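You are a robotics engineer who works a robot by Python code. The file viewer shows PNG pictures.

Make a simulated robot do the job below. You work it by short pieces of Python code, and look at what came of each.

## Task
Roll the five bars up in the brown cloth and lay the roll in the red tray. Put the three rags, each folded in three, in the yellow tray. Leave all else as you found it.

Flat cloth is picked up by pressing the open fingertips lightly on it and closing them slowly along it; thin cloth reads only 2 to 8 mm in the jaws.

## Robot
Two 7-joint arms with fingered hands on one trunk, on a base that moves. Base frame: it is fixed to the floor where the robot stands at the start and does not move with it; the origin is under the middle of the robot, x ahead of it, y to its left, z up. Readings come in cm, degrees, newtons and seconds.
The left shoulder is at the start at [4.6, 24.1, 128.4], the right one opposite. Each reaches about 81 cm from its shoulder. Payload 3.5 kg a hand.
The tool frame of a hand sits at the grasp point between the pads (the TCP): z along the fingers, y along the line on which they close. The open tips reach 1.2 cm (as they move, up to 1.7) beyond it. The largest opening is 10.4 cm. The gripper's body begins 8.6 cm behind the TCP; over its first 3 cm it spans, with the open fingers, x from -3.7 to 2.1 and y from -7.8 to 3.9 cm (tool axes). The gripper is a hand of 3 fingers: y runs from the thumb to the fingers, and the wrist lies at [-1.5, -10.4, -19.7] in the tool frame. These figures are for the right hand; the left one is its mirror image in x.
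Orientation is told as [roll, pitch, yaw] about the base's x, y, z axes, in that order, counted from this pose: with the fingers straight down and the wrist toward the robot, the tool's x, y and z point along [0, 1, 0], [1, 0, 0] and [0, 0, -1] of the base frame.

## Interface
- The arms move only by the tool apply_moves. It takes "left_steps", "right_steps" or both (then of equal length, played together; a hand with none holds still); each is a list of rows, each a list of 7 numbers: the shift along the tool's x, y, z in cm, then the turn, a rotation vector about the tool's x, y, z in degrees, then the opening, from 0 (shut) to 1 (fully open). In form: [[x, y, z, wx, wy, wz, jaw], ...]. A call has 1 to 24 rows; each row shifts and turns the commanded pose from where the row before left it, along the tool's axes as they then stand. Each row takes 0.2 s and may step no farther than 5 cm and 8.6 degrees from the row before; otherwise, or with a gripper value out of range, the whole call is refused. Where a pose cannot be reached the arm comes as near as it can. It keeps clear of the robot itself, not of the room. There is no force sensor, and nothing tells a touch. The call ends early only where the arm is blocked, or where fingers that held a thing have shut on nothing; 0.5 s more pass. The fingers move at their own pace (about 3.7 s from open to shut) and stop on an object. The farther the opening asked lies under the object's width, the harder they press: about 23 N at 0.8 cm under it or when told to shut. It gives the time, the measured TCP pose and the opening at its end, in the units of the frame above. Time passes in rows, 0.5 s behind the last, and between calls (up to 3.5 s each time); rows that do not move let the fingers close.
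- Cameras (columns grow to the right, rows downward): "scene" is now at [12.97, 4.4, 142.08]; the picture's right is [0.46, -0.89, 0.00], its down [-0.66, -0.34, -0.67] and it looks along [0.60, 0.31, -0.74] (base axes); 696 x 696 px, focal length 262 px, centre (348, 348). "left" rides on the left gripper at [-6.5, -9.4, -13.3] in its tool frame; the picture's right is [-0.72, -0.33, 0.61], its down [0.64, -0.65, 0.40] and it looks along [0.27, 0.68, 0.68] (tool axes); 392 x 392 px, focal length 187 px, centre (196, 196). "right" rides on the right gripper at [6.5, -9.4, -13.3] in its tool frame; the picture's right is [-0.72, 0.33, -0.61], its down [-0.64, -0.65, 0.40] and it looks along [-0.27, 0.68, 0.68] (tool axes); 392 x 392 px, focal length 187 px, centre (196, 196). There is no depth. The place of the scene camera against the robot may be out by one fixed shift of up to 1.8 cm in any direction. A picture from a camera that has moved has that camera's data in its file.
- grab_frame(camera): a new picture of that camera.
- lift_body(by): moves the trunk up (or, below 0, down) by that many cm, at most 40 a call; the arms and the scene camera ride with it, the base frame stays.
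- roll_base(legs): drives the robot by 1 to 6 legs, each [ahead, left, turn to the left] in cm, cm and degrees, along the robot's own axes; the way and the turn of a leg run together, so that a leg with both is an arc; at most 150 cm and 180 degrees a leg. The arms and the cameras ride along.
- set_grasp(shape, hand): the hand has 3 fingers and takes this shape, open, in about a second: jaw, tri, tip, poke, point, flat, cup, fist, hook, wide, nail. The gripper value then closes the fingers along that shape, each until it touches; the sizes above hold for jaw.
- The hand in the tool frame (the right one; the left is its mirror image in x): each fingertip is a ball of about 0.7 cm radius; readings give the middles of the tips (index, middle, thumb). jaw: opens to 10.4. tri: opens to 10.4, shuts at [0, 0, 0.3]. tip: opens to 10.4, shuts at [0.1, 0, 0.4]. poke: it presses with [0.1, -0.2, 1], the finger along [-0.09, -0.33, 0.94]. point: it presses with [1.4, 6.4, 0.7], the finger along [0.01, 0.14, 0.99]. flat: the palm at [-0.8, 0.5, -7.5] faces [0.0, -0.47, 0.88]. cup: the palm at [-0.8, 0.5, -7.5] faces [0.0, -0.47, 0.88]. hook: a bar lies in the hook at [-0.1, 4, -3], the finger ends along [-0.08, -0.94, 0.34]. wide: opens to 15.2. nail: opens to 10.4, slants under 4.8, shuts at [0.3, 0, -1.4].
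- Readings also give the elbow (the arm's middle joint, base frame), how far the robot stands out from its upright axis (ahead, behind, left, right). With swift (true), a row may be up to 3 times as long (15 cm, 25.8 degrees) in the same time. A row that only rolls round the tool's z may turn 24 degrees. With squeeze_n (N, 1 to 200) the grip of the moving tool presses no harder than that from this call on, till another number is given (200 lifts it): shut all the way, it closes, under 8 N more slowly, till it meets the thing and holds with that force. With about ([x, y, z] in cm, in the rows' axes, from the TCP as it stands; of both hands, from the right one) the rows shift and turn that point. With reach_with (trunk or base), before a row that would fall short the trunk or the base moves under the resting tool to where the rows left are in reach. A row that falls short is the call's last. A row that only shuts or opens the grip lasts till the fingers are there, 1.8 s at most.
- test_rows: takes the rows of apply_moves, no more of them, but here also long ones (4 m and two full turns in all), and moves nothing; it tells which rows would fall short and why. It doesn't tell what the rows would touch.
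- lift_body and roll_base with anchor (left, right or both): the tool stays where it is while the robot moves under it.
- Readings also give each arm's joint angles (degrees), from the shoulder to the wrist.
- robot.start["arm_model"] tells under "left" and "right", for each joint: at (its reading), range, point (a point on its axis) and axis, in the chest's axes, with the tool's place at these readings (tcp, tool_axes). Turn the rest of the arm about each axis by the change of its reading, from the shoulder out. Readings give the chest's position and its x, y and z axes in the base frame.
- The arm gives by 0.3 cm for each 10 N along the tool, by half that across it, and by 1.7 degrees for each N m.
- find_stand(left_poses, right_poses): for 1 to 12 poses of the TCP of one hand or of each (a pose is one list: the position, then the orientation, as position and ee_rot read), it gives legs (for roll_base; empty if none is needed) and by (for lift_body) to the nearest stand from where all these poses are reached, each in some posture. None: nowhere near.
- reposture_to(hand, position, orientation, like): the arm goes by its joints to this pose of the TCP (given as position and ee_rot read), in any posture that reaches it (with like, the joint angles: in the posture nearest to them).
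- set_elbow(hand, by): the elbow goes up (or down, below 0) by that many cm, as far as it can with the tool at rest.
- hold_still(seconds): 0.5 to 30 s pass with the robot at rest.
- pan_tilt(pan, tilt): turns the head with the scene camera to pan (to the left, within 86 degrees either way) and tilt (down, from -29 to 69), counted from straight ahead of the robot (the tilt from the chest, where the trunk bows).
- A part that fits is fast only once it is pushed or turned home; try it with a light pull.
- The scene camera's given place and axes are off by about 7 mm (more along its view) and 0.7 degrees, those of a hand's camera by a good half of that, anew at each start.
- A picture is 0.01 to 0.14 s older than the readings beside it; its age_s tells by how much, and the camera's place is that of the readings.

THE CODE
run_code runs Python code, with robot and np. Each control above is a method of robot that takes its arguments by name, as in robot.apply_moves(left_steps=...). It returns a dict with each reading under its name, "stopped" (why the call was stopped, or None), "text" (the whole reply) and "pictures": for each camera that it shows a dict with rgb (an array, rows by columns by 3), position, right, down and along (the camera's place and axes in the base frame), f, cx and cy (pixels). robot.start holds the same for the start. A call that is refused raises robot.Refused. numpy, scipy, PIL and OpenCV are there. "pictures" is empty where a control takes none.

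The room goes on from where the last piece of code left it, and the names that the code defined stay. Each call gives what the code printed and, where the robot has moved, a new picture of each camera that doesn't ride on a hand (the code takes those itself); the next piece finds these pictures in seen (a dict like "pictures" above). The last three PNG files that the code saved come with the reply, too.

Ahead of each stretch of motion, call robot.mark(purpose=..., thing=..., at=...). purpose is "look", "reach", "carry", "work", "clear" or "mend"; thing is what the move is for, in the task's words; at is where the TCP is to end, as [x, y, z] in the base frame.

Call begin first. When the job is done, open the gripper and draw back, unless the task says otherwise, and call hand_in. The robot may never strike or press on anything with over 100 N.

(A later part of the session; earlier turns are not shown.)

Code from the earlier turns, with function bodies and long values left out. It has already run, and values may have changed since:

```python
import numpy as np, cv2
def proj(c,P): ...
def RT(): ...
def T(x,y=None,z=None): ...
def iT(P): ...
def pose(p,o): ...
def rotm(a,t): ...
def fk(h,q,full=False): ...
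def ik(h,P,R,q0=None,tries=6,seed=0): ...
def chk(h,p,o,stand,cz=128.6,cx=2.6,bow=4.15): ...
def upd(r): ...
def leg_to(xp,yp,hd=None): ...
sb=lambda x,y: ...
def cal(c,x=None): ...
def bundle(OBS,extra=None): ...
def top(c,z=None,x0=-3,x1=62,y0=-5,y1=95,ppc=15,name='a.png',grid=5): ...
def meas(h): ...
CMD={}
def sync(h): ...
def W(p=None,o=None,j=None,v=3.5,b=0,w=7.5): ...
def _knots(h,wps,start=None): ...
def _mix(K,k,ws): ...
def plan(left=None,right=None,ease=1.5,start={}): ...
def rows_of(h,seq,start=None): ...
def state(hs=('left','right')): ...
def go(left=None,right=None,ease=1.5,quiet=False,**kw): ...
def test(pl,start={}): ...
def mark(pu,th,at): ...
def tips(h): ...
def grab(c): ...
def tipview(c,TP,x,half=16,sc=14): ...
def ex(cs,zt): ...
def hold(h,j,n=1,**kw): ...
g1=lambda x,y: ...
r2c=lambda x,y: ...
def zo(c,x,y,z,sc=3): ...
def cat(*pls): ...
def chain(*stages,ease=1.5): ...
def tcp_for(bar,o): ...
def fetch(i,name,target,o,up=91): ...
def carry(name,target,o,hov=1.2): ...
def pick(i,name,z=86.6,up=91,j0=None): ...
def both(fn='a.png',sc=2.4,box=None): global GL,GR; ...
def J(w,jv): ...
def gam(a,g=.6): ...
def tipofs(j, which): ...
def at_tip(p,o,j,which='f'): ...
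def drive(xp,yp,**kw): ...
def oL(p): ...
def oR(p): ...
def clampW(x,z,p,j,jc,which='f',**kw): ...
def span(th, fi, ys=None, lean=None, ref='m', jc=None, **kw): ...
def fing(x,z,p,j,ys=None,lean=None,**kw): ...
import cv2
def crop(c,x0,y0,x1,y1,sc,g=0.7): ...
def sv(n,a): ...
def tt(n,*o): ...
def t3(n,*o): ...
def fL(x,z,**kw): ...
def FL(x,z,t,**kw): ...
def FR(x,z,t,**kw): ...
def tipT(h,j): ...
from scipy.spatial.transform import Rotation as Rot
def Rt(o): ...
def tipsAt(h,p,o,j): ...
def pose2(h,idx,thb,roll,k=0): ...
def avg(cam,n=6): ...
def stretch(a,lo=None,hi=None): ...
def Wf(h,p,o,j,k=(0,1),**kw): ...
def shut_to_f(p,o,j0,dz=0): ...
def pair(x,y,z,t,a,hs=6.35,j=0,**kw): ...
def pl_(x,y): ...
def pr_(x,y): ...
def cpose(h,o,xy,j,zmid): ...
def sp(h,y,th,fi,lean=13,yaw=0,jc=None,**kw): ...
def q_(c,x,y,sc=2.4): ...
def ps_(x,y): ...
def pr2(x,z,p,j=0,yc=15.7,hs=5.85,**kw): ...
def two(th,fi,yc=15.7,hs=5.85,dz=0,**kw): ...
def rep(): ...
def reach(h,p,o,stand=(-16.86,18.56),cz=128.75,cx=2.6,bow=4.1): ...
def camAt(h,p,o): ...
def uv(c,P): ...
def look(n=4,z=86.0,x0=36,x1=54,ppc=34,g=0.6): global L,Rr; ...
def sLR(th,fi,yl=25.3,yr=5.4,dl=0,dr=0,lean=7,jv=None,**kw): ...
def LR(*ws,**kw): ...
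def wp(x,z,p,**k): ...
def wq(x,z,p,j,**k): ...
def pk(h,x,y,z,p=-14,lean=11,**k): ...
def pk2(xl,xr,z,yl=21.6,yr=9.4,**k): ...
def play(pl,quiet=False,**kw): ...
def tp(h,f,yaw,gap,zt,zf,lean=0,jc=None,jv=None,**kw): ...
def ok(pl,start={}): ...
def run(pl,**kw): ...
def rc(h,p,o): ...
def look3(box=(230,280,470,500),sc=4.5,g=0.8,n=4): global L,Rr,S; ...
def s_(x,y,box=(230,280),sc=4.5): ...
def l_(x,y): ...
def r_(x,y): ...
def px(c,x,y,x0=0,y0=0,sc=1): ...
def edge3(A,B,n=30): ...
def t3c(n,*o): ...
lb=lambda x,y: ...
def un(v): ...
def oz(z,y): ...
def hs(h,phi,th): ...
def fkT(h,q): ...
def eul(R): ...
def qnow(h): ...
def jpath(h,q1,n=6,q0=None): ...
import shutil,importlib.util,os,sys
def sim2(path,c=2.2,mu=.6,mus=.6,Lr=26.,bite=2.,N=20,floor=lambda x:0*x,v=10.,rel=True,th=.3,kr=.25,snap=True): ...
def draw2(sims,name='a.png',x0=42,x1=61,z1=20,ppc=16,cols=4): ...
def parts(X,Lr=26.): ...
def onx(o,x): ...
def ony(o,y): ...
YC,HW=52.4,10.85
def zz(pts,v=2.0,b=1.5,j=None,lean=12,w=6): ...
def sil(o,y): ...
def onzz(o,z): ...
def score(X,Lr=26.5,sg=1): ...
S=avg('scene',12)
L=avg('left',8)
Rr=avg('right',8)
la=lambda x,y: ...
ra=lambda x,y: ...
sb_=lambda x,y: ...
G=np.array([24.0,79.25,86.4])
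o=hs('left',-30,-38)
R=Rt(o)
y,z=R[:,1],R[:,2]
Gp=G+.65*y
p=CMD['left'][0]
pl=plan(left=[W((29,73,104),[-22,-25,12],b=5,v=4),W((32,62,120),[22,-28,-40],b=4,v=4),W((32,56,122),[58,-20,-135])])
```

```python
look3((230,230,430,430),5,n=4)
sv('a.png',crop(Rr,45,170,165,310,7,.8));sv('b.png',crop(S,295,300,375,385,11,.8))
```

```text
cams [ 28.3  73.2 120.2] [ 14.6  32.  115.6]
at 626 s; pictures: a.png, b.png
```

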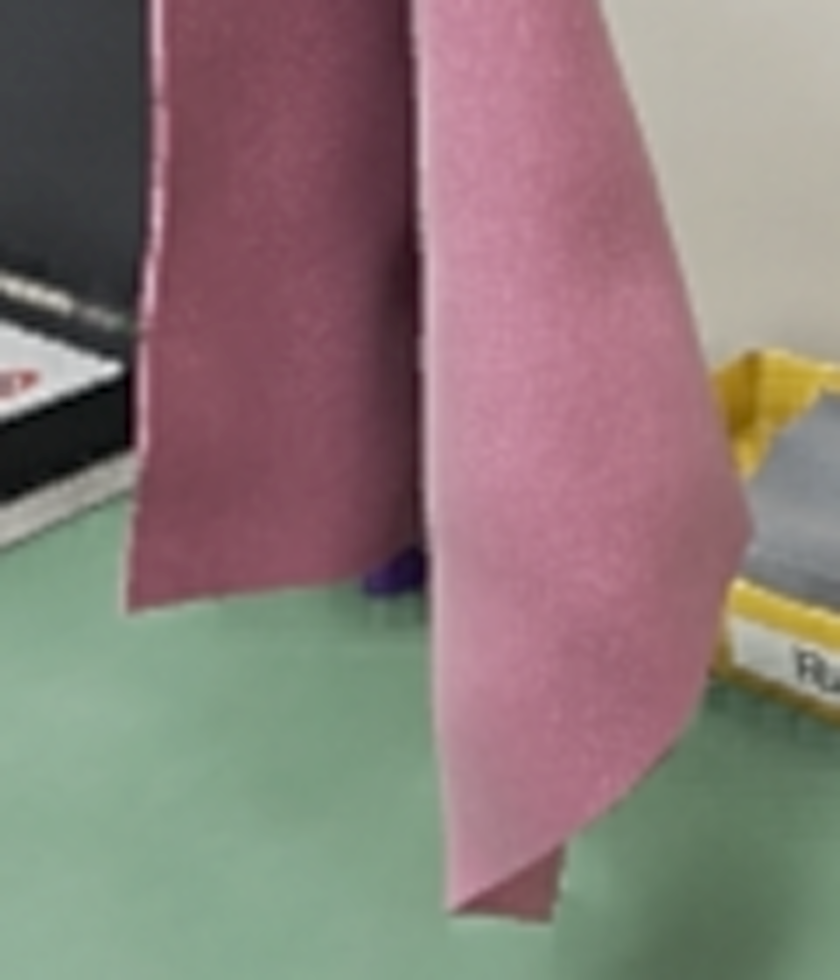

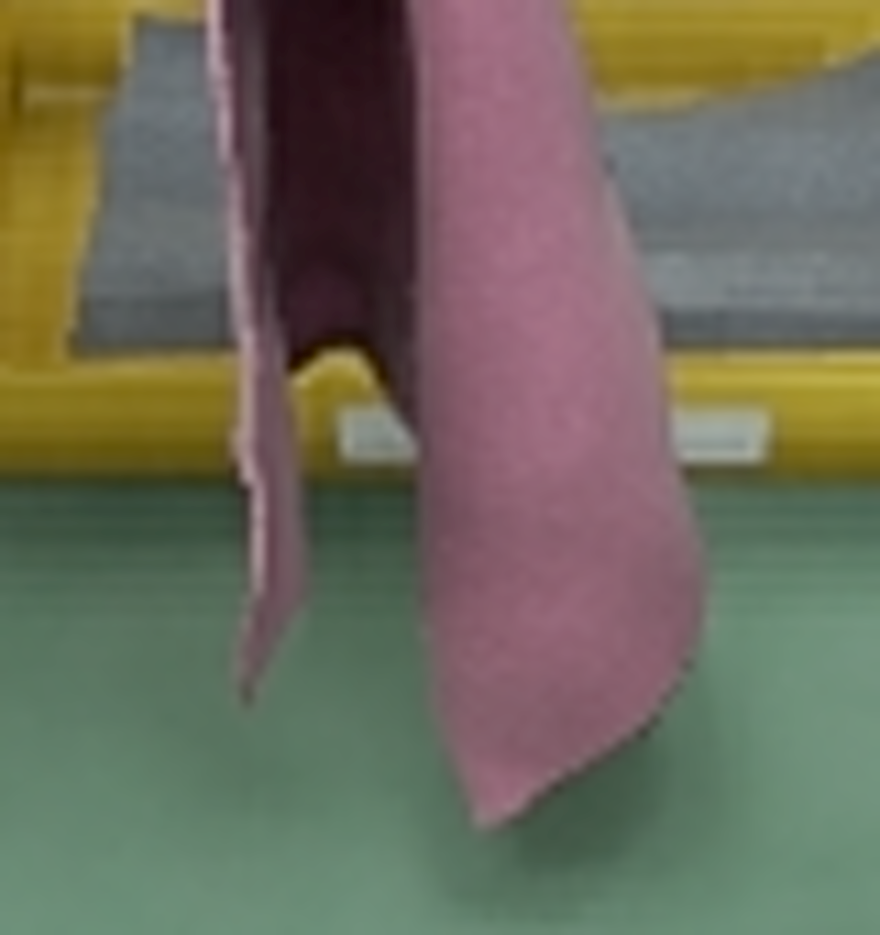

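```python
ra=lambda x,y:px(Rr,x,y,45,170,7); sb_=lambda x,y:px(S,x,y,295,300,11)
C=t3c('corner',ra(126,613),sb_(243,712))
print('top edge');E1=edge3([ra(126,613),ra(135,500),ra(142,400),ra(150,260),ra(155,100)],[sb_(243,712),sb_(250,620),sb_(255,540),sb_(243,440),sb_(240,300),sb_(215,60)])
print('side edge');E2=edge3([ra(126,613),ra(200,600),ra(280,588),ra(350,575),ra(420,540)],[sb_(243,712),sb_(280,640),sb_(305,585),sb_(305,470),sb_(290,380),sb_(330,345)])
t3c('low bend',ra(452,912),sb_(487,830))
for ph in(-10,5,20,35):
    o=hs('right',ph,-5);print(ph,rc('right',C+[2,0,1],o))
```

```text
corner [26.01 58.15 99.16] [0.01, 0.01]
top edge
[26.  58.1 99.2] 0.01
[ 26.4  57.8 101.6] 0.0
[ 26.8  57.6 103.6] 0.01
[ 27.5  57.5 106.2] 0.0
[ 28.   57.4 109.2] 0.02
side edge
[26.  58.1 99.2] 0.01
[27.2 57.9 98.7] 0.0
[28.7 57.7 98.2] 0.01
[30.1 57.4 97.7] 0.01
[32.  57.6 97.4] 0.0
low bend [28.86 54.05 90.72] [0.07, 0.07]
-10 (3.19, [30, -23, -73, 58, 115, 115, 2])
5 (0.0, [19, -22, -63, 65, 98, 98, -3])
20 (0.0, [13, -11, -63, 83, -81, -82, 170])
35 (0.0, [9, -2, -59, 95, -78, -62, 164])
at 626 s; pictures: none, as the robot has not moved
```

```python
Rz=Rot.from_euler('z',45,degrees=True).as_matrix();p0=CMD['left'][0];p1=np.array([32,54,122.])
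e1=Rz@un(E1[2]-E1[0]);e2=Rz@un(E2[2]-E2[0]);C2=p1+Rz@(C-p0);G=C2+1.9*e1+1.8*e2;n=un(np.cross(e1,e2));print(G.round(1),n.round(2))
o=hs('right',37,-5);z=Rt(o)[:,2]
pl=plan(left=[W(p1,[58,-20,-90],w=6)],right=[W(G-6.5*z,o,3.2,w=7)])
mark('reach','pink rag second corner',G)
run(pl,squeeze_n=7)
look3((250,230,450,430),5,n=4);look3((250,230,450,430),5,n=4)
```

```text
[ 28.   52.3 100.4] [-0.54  0.84  0.09]
rows 11 clock 630.2 wall 4
  left [ 32.17  54.16 121.98] [ 57.8 -20.3 -89.7] grip 0.0 dP [ 0.17  0.16 -0.02] dR 0.4 q [ 75  42 -68 130  28 -47   1] elb [ 11.  94. 122.]
  right [ 22.94  48.32 100.93] [ 85.   -0.2 -53. ] grip 3.31 dP [ 0.06 -0.09 -0.04] dR 0.2 q [-17   5 -40 118 -82 -40 158] elb [-21.  27. 100.]
cams [ 17.4  63.5 120.2] [  7.2  48.3 108.6]
cams [ 17.4  63.6 120.2] [  7.2  48.3 108.6]
at 632 s; pictures: scene, b.png, a.png
```

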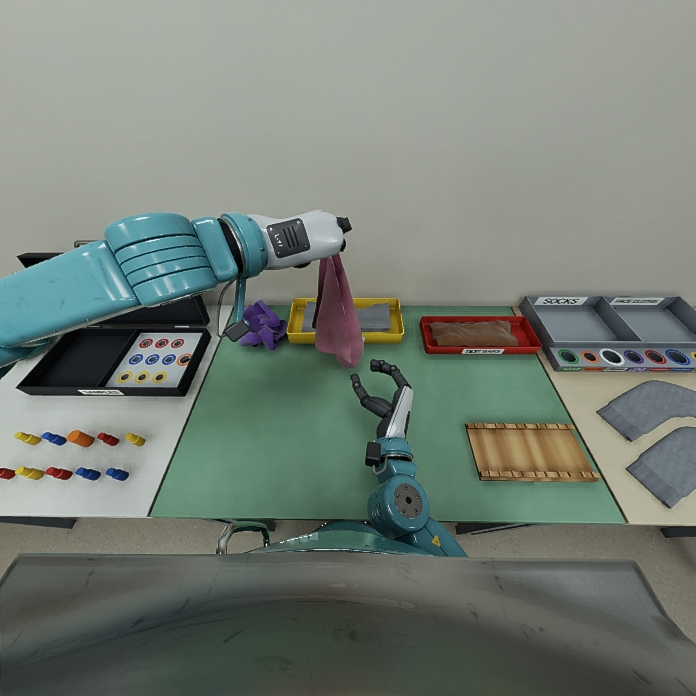

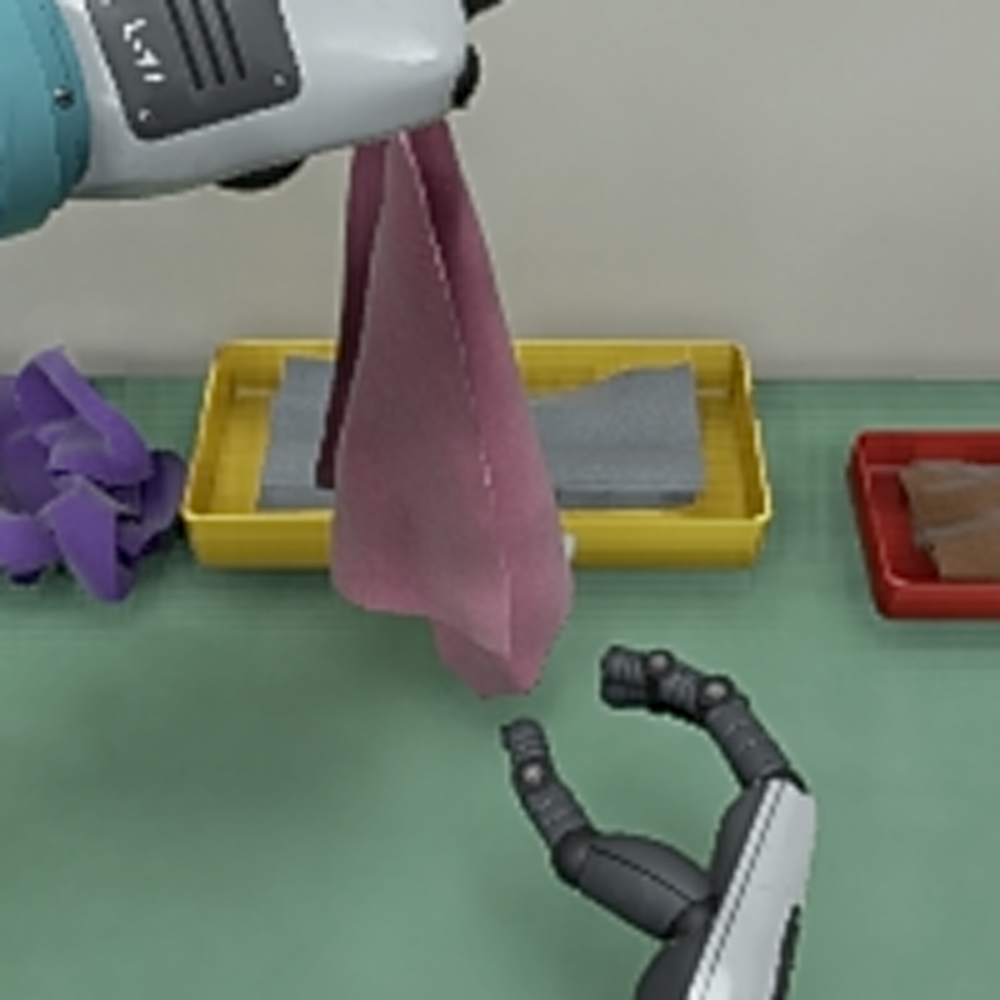

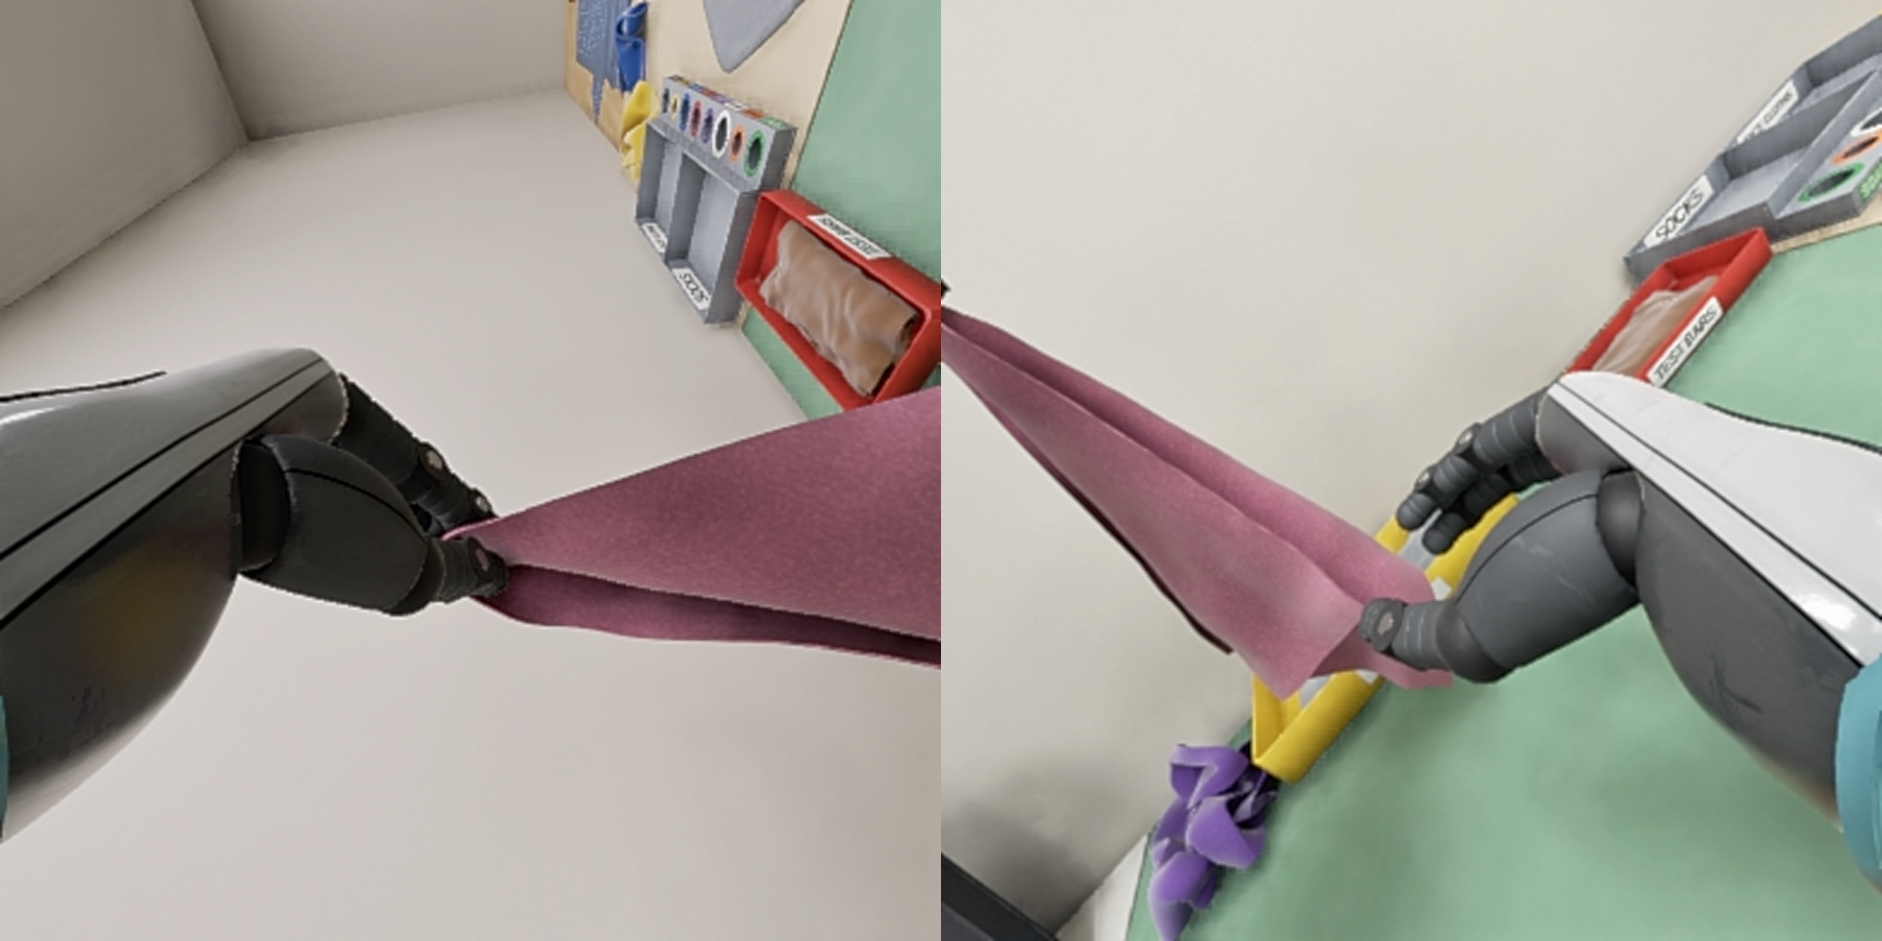

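```python
sb_=lambda x,y:px(S,x,y,250,230,5)
print('pred',C2.round(2));C=t3c('corner',sb_(507,657),r_(1366,606))
def pj(c,P): return np.array(proj(cal(c),T(P))).ravel()[:2]
look3((250,230,450,430),5,n=3)
a=crop(S,320,320,390,390,12,.8).copy();b=crop(Rr,120,200,220,300,8.4,.8).copy()
for P in(C2,C2+4*e1,C2+4*e2):
    u=pj(S,P);cv2.circle(a,(int((u[0]-320+.5)*12),int((u[1]-320+.5)*12)),4,(0,255,255),1)
    u=pj(Rr,P);cv2.circle(b,(int((u[0]-120+.5)*8.4),int((u[1]-200+.5)*8.4)),4,(0,255,255),1)
sv('a.png',np.hstack([a,b]));os.remove('b.png')
```

```text
pred [26.25 51.28 99.16]
corner [26.67 51.14 99.4 ] [0.01, 0.01]
cams [ 17.4  63.6 120.2] [  7.2  48.3 108.6]
at 633 s; pictures: a.png
```

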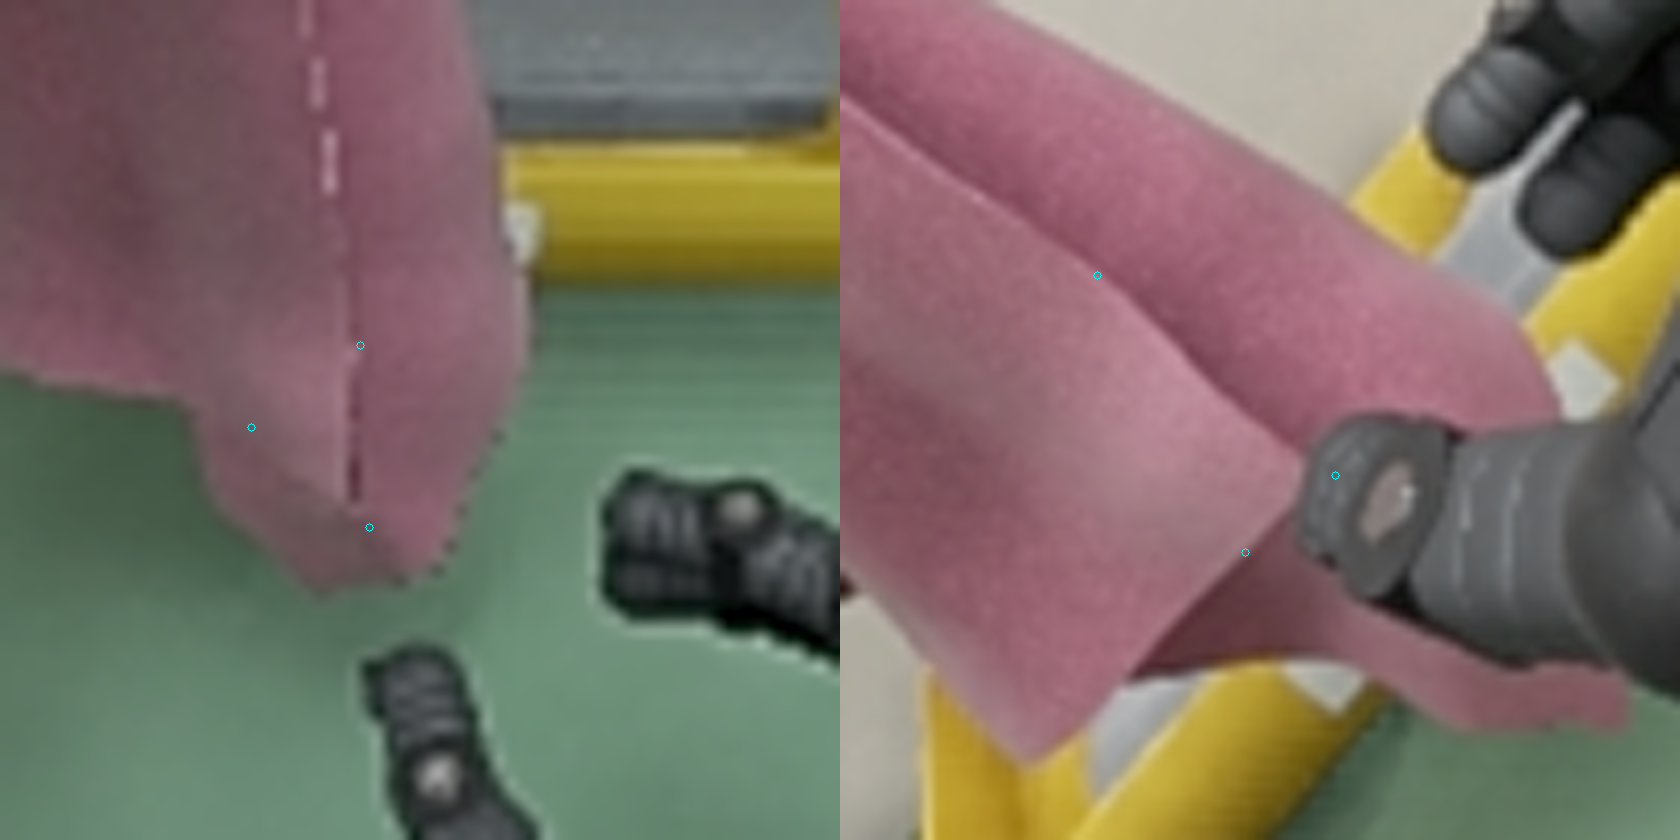

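```python
G=np.array([26.7,51.45,99.3])+1.8*e1+1.75*e2
mark('reach','pink rag second corner',G)
run(chain(dict(right=[W(G,o,3.0,v=2)]),dict(n=1,right=0)),squeeze_n=7);rep()
look3((290,270,410,390),8,n=4)
```

```text
rows 6 clock 636.8 wall 3
  right [ 28.48  52.34 100.35] [ 84.9  -0.2 -52.9] grip 0.0 dP [ 0.04 -0.11 -0.12] dR 0.2 q [ -4   0 -42 106 -79 -43 158] elb [-15.  30.  99.]
left tips [[32.18, 53.42, 121.35], [33.03, 54.17, 122.74], [32.54, 54.61, 121.64]] defl [[-0.1, -0.25, 0.08], [-0.02, -0.47, -0.03], [0.07, 0.19, 0.06]]
right tips [[29.26, 52.25, 100.92], [28.72, 52.53, 99.14], [28.31, 53.12, 100.28]] defl [[0.02, -0.16, 0.13], [-0.08, -0.71, 0.03], [-0.04, 0.02, 0.0]]
cams [ 17.4  63.6 120.2] [ 12.7  52.4 108. ]
at 637 s; pictures: scene, b.png, a.png
```

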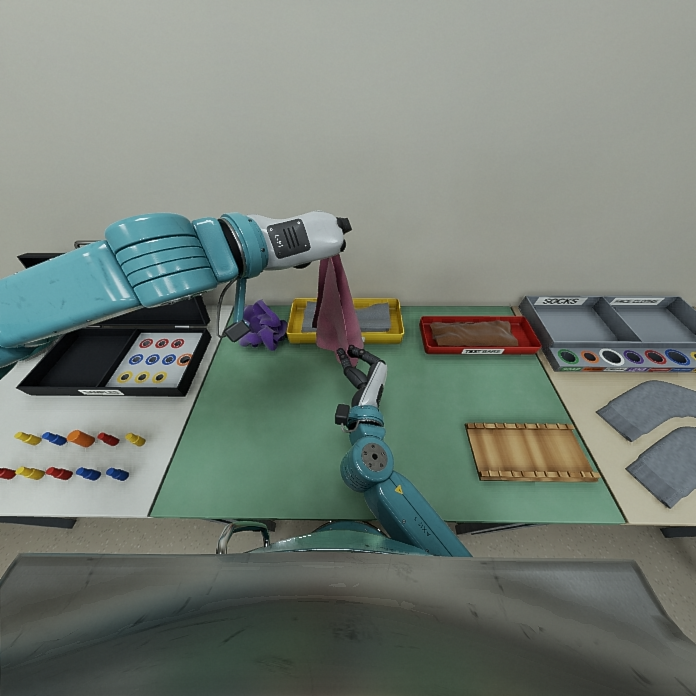

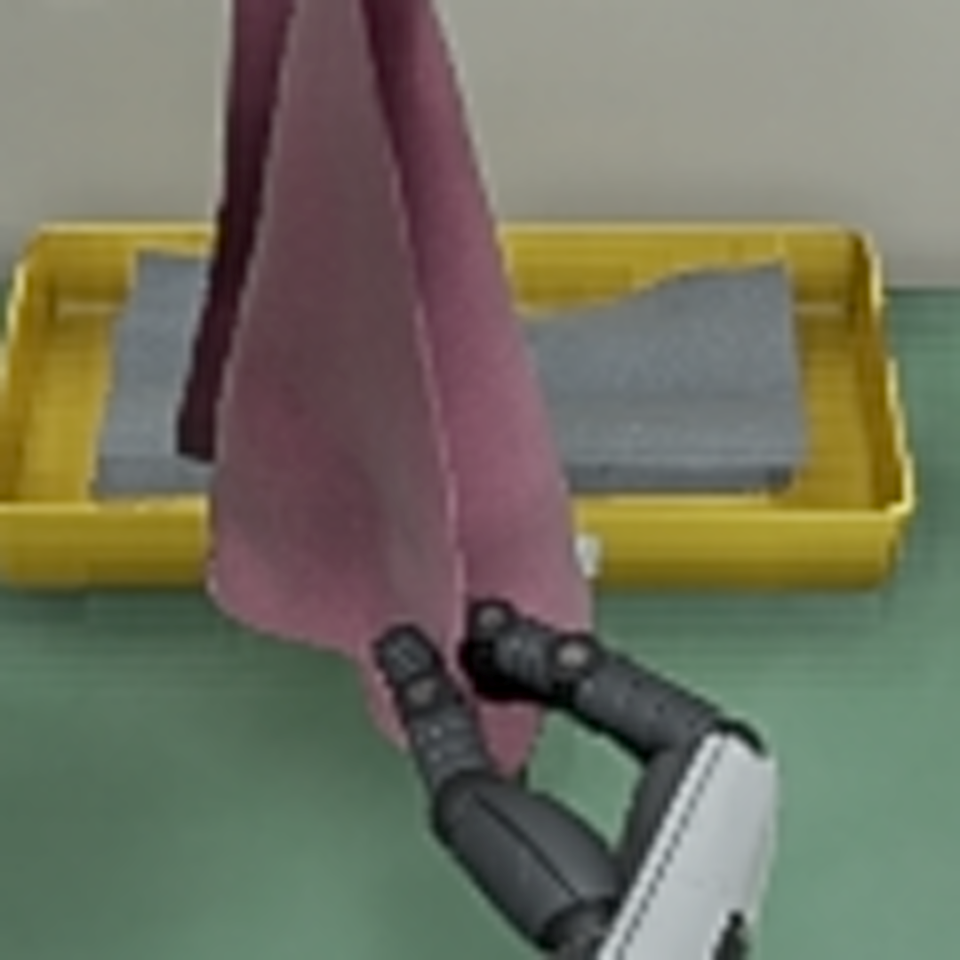

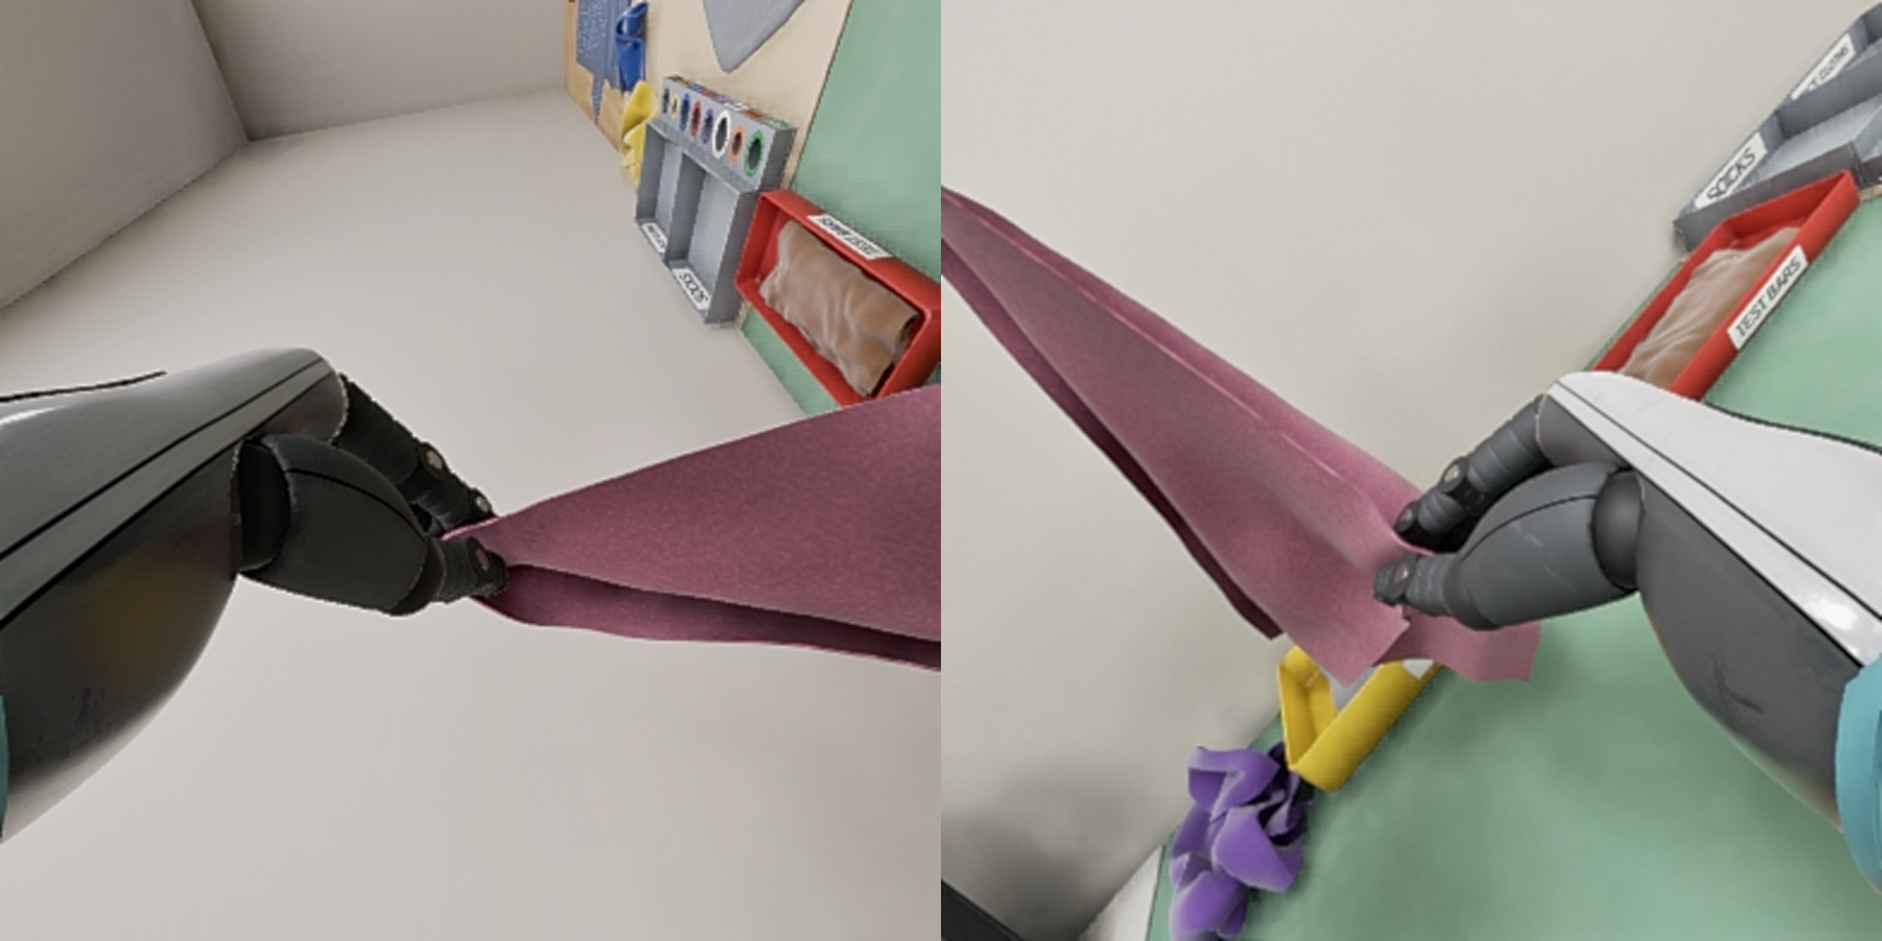

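```python
pl=plan(right=[W((33,45,105),[55,-15,-15],b=4),W((38,YC-10.8,112.5),[12,-22,0])],left=[W((35,59,118),[25,-25,-45],b=4),W((38,YC+10.8,112.5),[-12,-22,0])])
print([round(float(np.linalg.norm(a[0]-b[0])),1) for a,b in zip(pl['left'],pl['right'])])
mark('work','pink rag: spread it',(38,YC,112.5))
run(pl,squeeze_n=7)
look3((250,220,450,420),5,n=3);look3((250,220,450,420),5,n=3)
```

```text
[21.5, 20.5, 19.7, 19.1, 18.8, 18.6, 18.5, 18.5, 18.7, 18.9, 19.4, 20.2, 21.2, 21.6]
rows 14 clock 640.4 wall 8
  left [ 38.14  63.28 112.46] [-12.4 -22.1   0.3] grip 0.0 dP [ 0.14  0.08 -0.04] dR 0.4 q [ 55  32 -48 118  20 -80  61] elb [  9.  91. 113.]
  right [ 38.06  41.46 112.36] [ 12.1 -21.9  -0.3] grip 0.0 dP [ 0.06 -0.14 -0.14] dR 0.3 q [ 66  39 -62 119  23 -76  72] elb [ 10.  11. 118.]
cams [ 24.   59.8 122.2] [ 24.   45.2 122.2]
cams [ 24.   59.8 122.2] [ 24.   45.2 122.2]
at 642 s; pictures: scene, b.png, a.png
```

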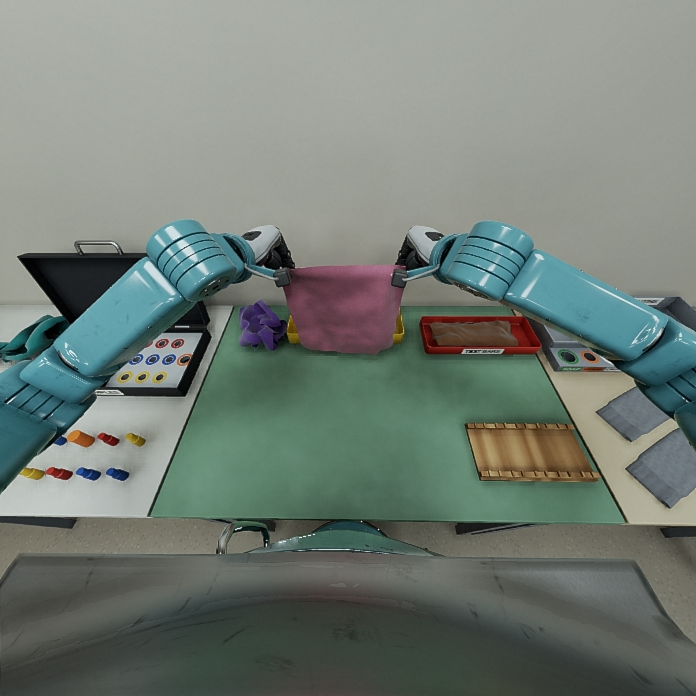

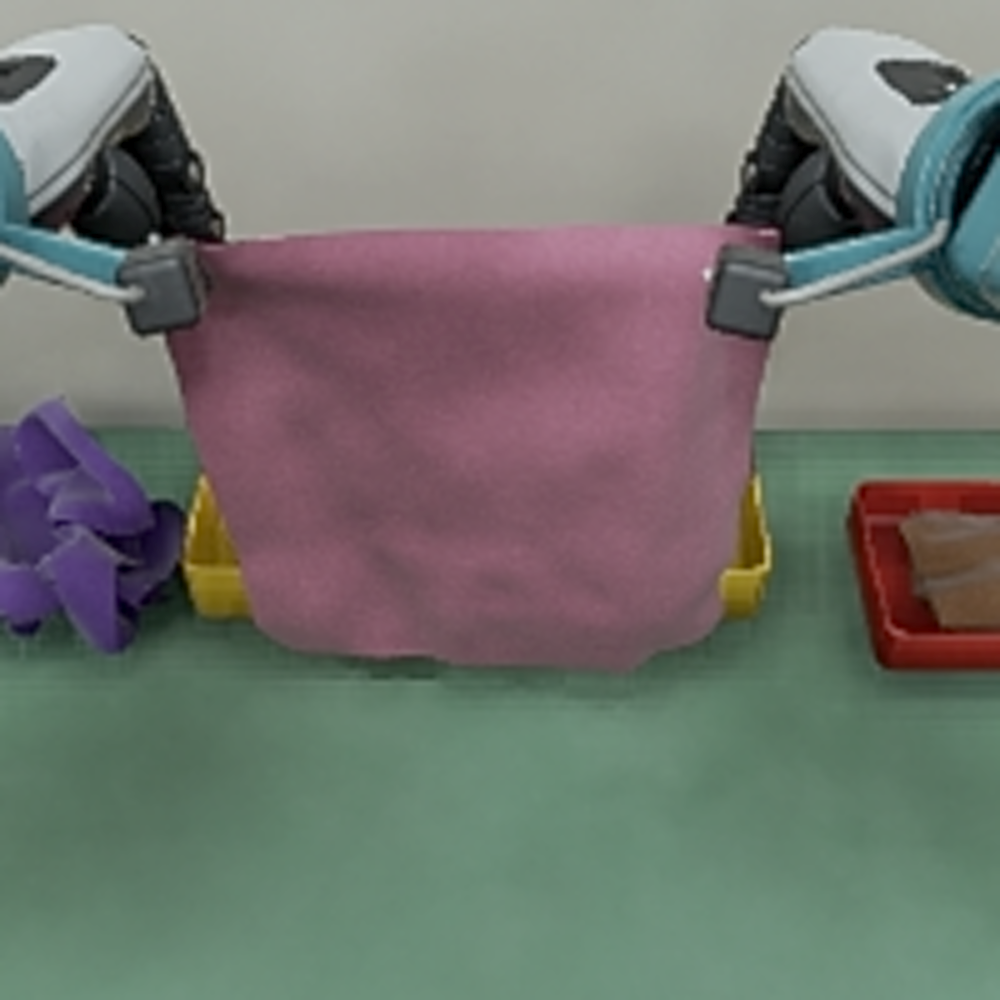

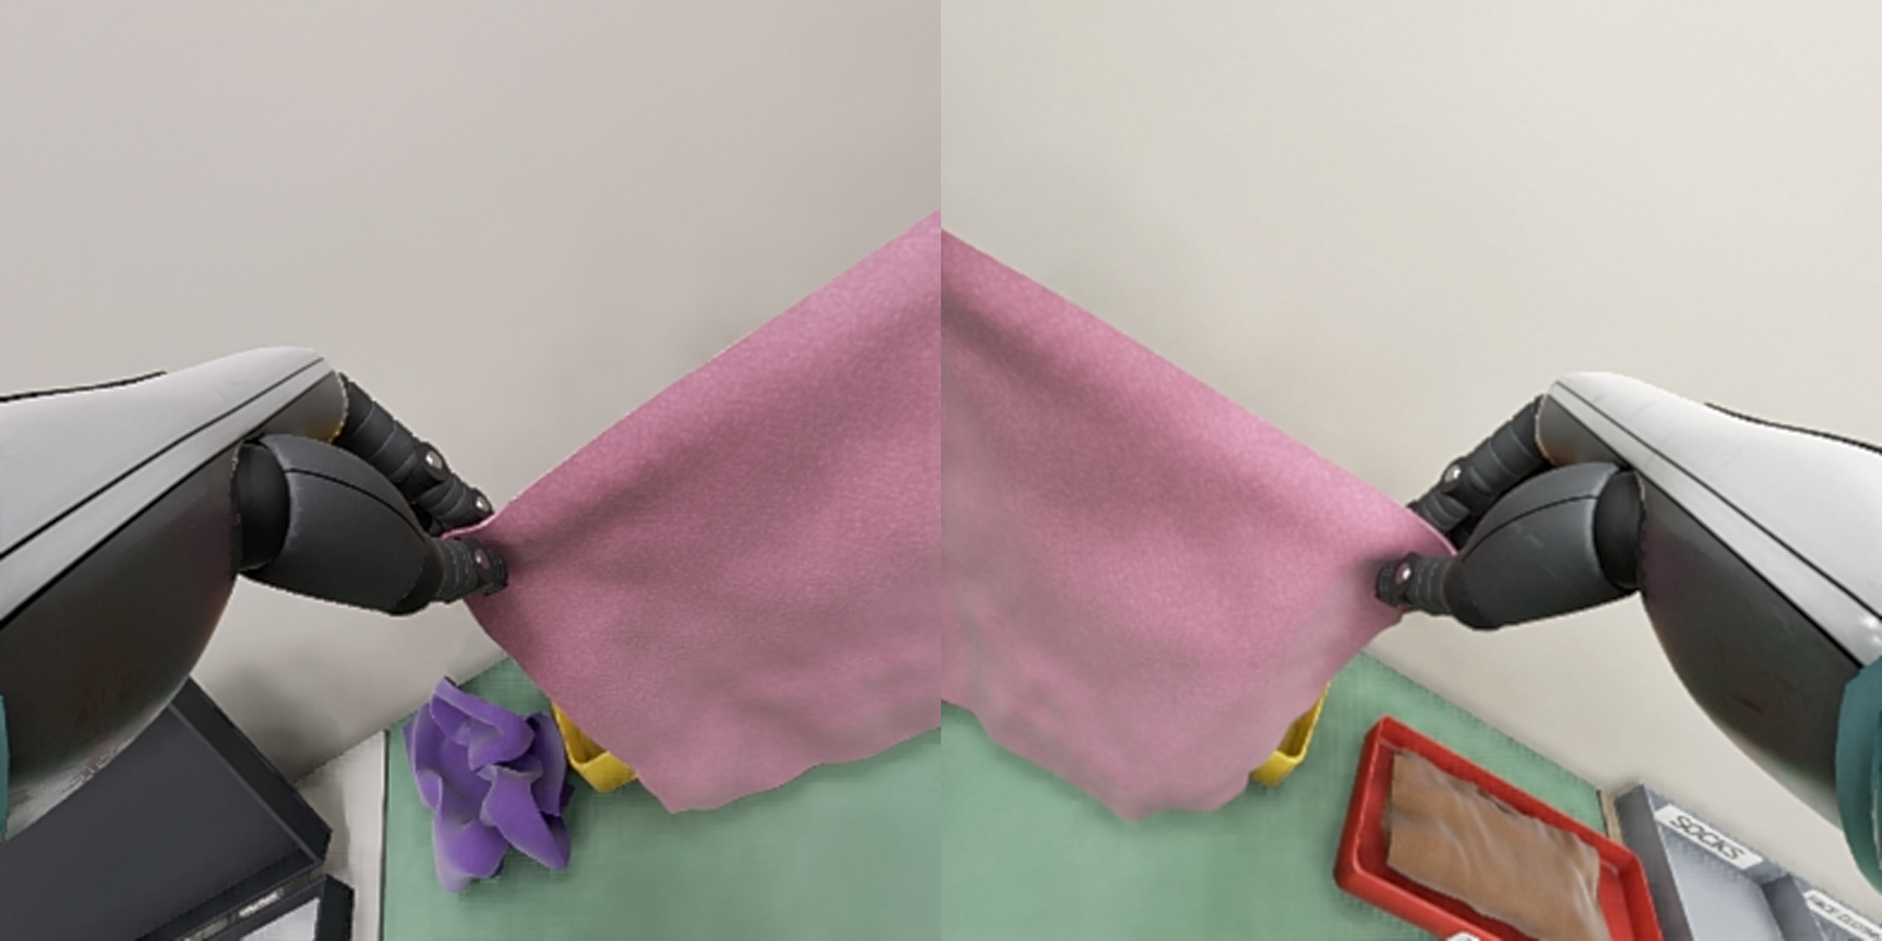

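```python
look3((250,220,450,420),5,n=3)
sv('a.png',np.hstack([crop(L,200,240,392,360,4.6,.8),crop(Rr,0,240,192,360,4.6,.8)]))
sv('b.png',crop(S,280,300,410,365,11,.8))
```

```text
cams [ 24.   59.8 122.2] [ 24.   45.2 122.2]
at 645 s; pictures: a.png, b.png
```

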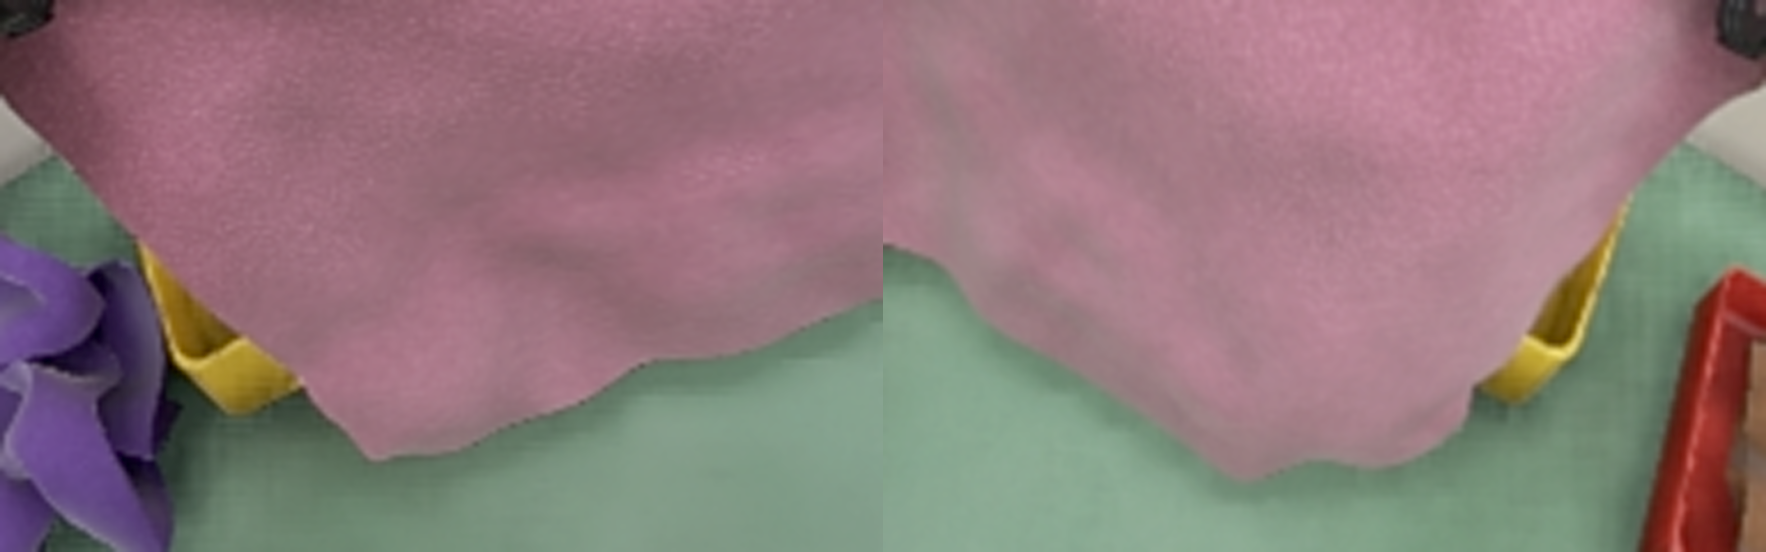

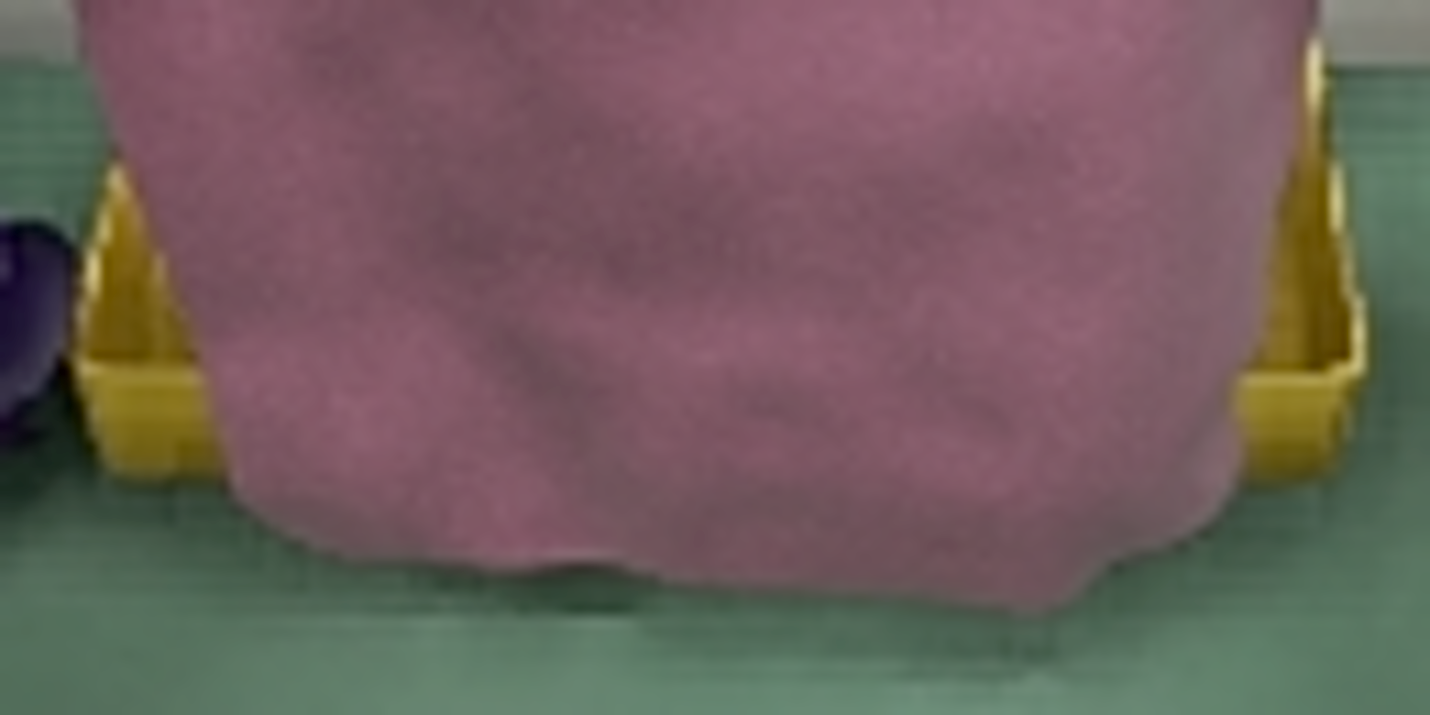

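```python
la=lambda x,y:px(L,x,y,200,240,4.6); ra=lambda x,y:px(Rr,x-883,y,0,240,4.6); sb_=lambda x,y:px(S,x,y,280,300,11)
P=[sb_(*u) for u in[(205,370),(235,500),(330,555),(500,573),(590,562),(680,585),(900,598),(1050,612),(1110,565),(1200,530),(1243,470),(1235,385),(1300,130)]]
print('L');edge3([la(*u) for u in[(240,335),(305,388),(372,460),(460,448),(580,402),(650,362),(750,348),(870,303)]],P)
print('R');edge3([ra(*u) for u in[(890,245),(940,265),(990,320),(1130,402),(1245,482),(1310,460),(1390,465),(1465,425),(1475,385),(1560,285)]],P);
```

```text
L
[44.9 66.7 87.1] 0.3
[43.6 66.  84.4] 0.01
[38.2 64.1 89.9] 0.01
[38.6 61.7 87.4] 0.02
[38.3 57.9 87.3] 0.01
[38.5 55.4 87.2] 0.01
[37.5 53.1 87.8] 0.03
[37.2 49.8 87.9] 0.03
R
[38.4 57.3 87.3] 0.01
[38.4 55.8 87.4] 0.0
[37.8 53.6 87.3] 0.02
[37.6 48.9 87.3] 0.01
[36.8 44.7 88.1] 0.01
[37.7 43.4 88.5] 0.01
[37.8 41.3 90.1] 0.0
[ 33.2  42.2 103.5] 0.01
[35.9 41.6 99.6] 0.0
[ 37.7  41.  101.6] 0.01
at 645 s; pictures: none, as the robot has not moved
```

```python
HW=10.9
pl=plan(**zz([(42,115,-24),(49,115,-26),(56.6,112.3,-25)],v=2.0,b=3),ease=3)
mark('carry','pink rag',(56.6,YC,112.3))
run(pl,squeeze_n=7)
look3((265,200,435,370),6,n=2);look3((265,200,435,370),6,n=3)
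```

```text
rows 13 clock 648.5 wall 9
  left [ 56.7   63.41 112.24] [-12.1 -25.4   0. ] grip 0.0 dP [ 0.1   0.11 -0.06] dR 0.4 q [ 70  15 -49  64  25 -49  42] elb [ 15.  82. 118.]
  right [ 56.66  41.39 112.11] [ 12.  -25.1  -0. ] grip 0.0 dP [ 0.06 -0.11 -0.19] dR 0.1 q [ 76  19 -62  64  30 -46  51] elb [ 16.  21. 121.]
cams [ 42.   59.9 121.1] [ 42.1  45.1 121.2]
cams [ 42.1  59.9 121.3] [ 42.1  45.1 121.1]
at 650 s; pictures: scene, b.png, a.png
```

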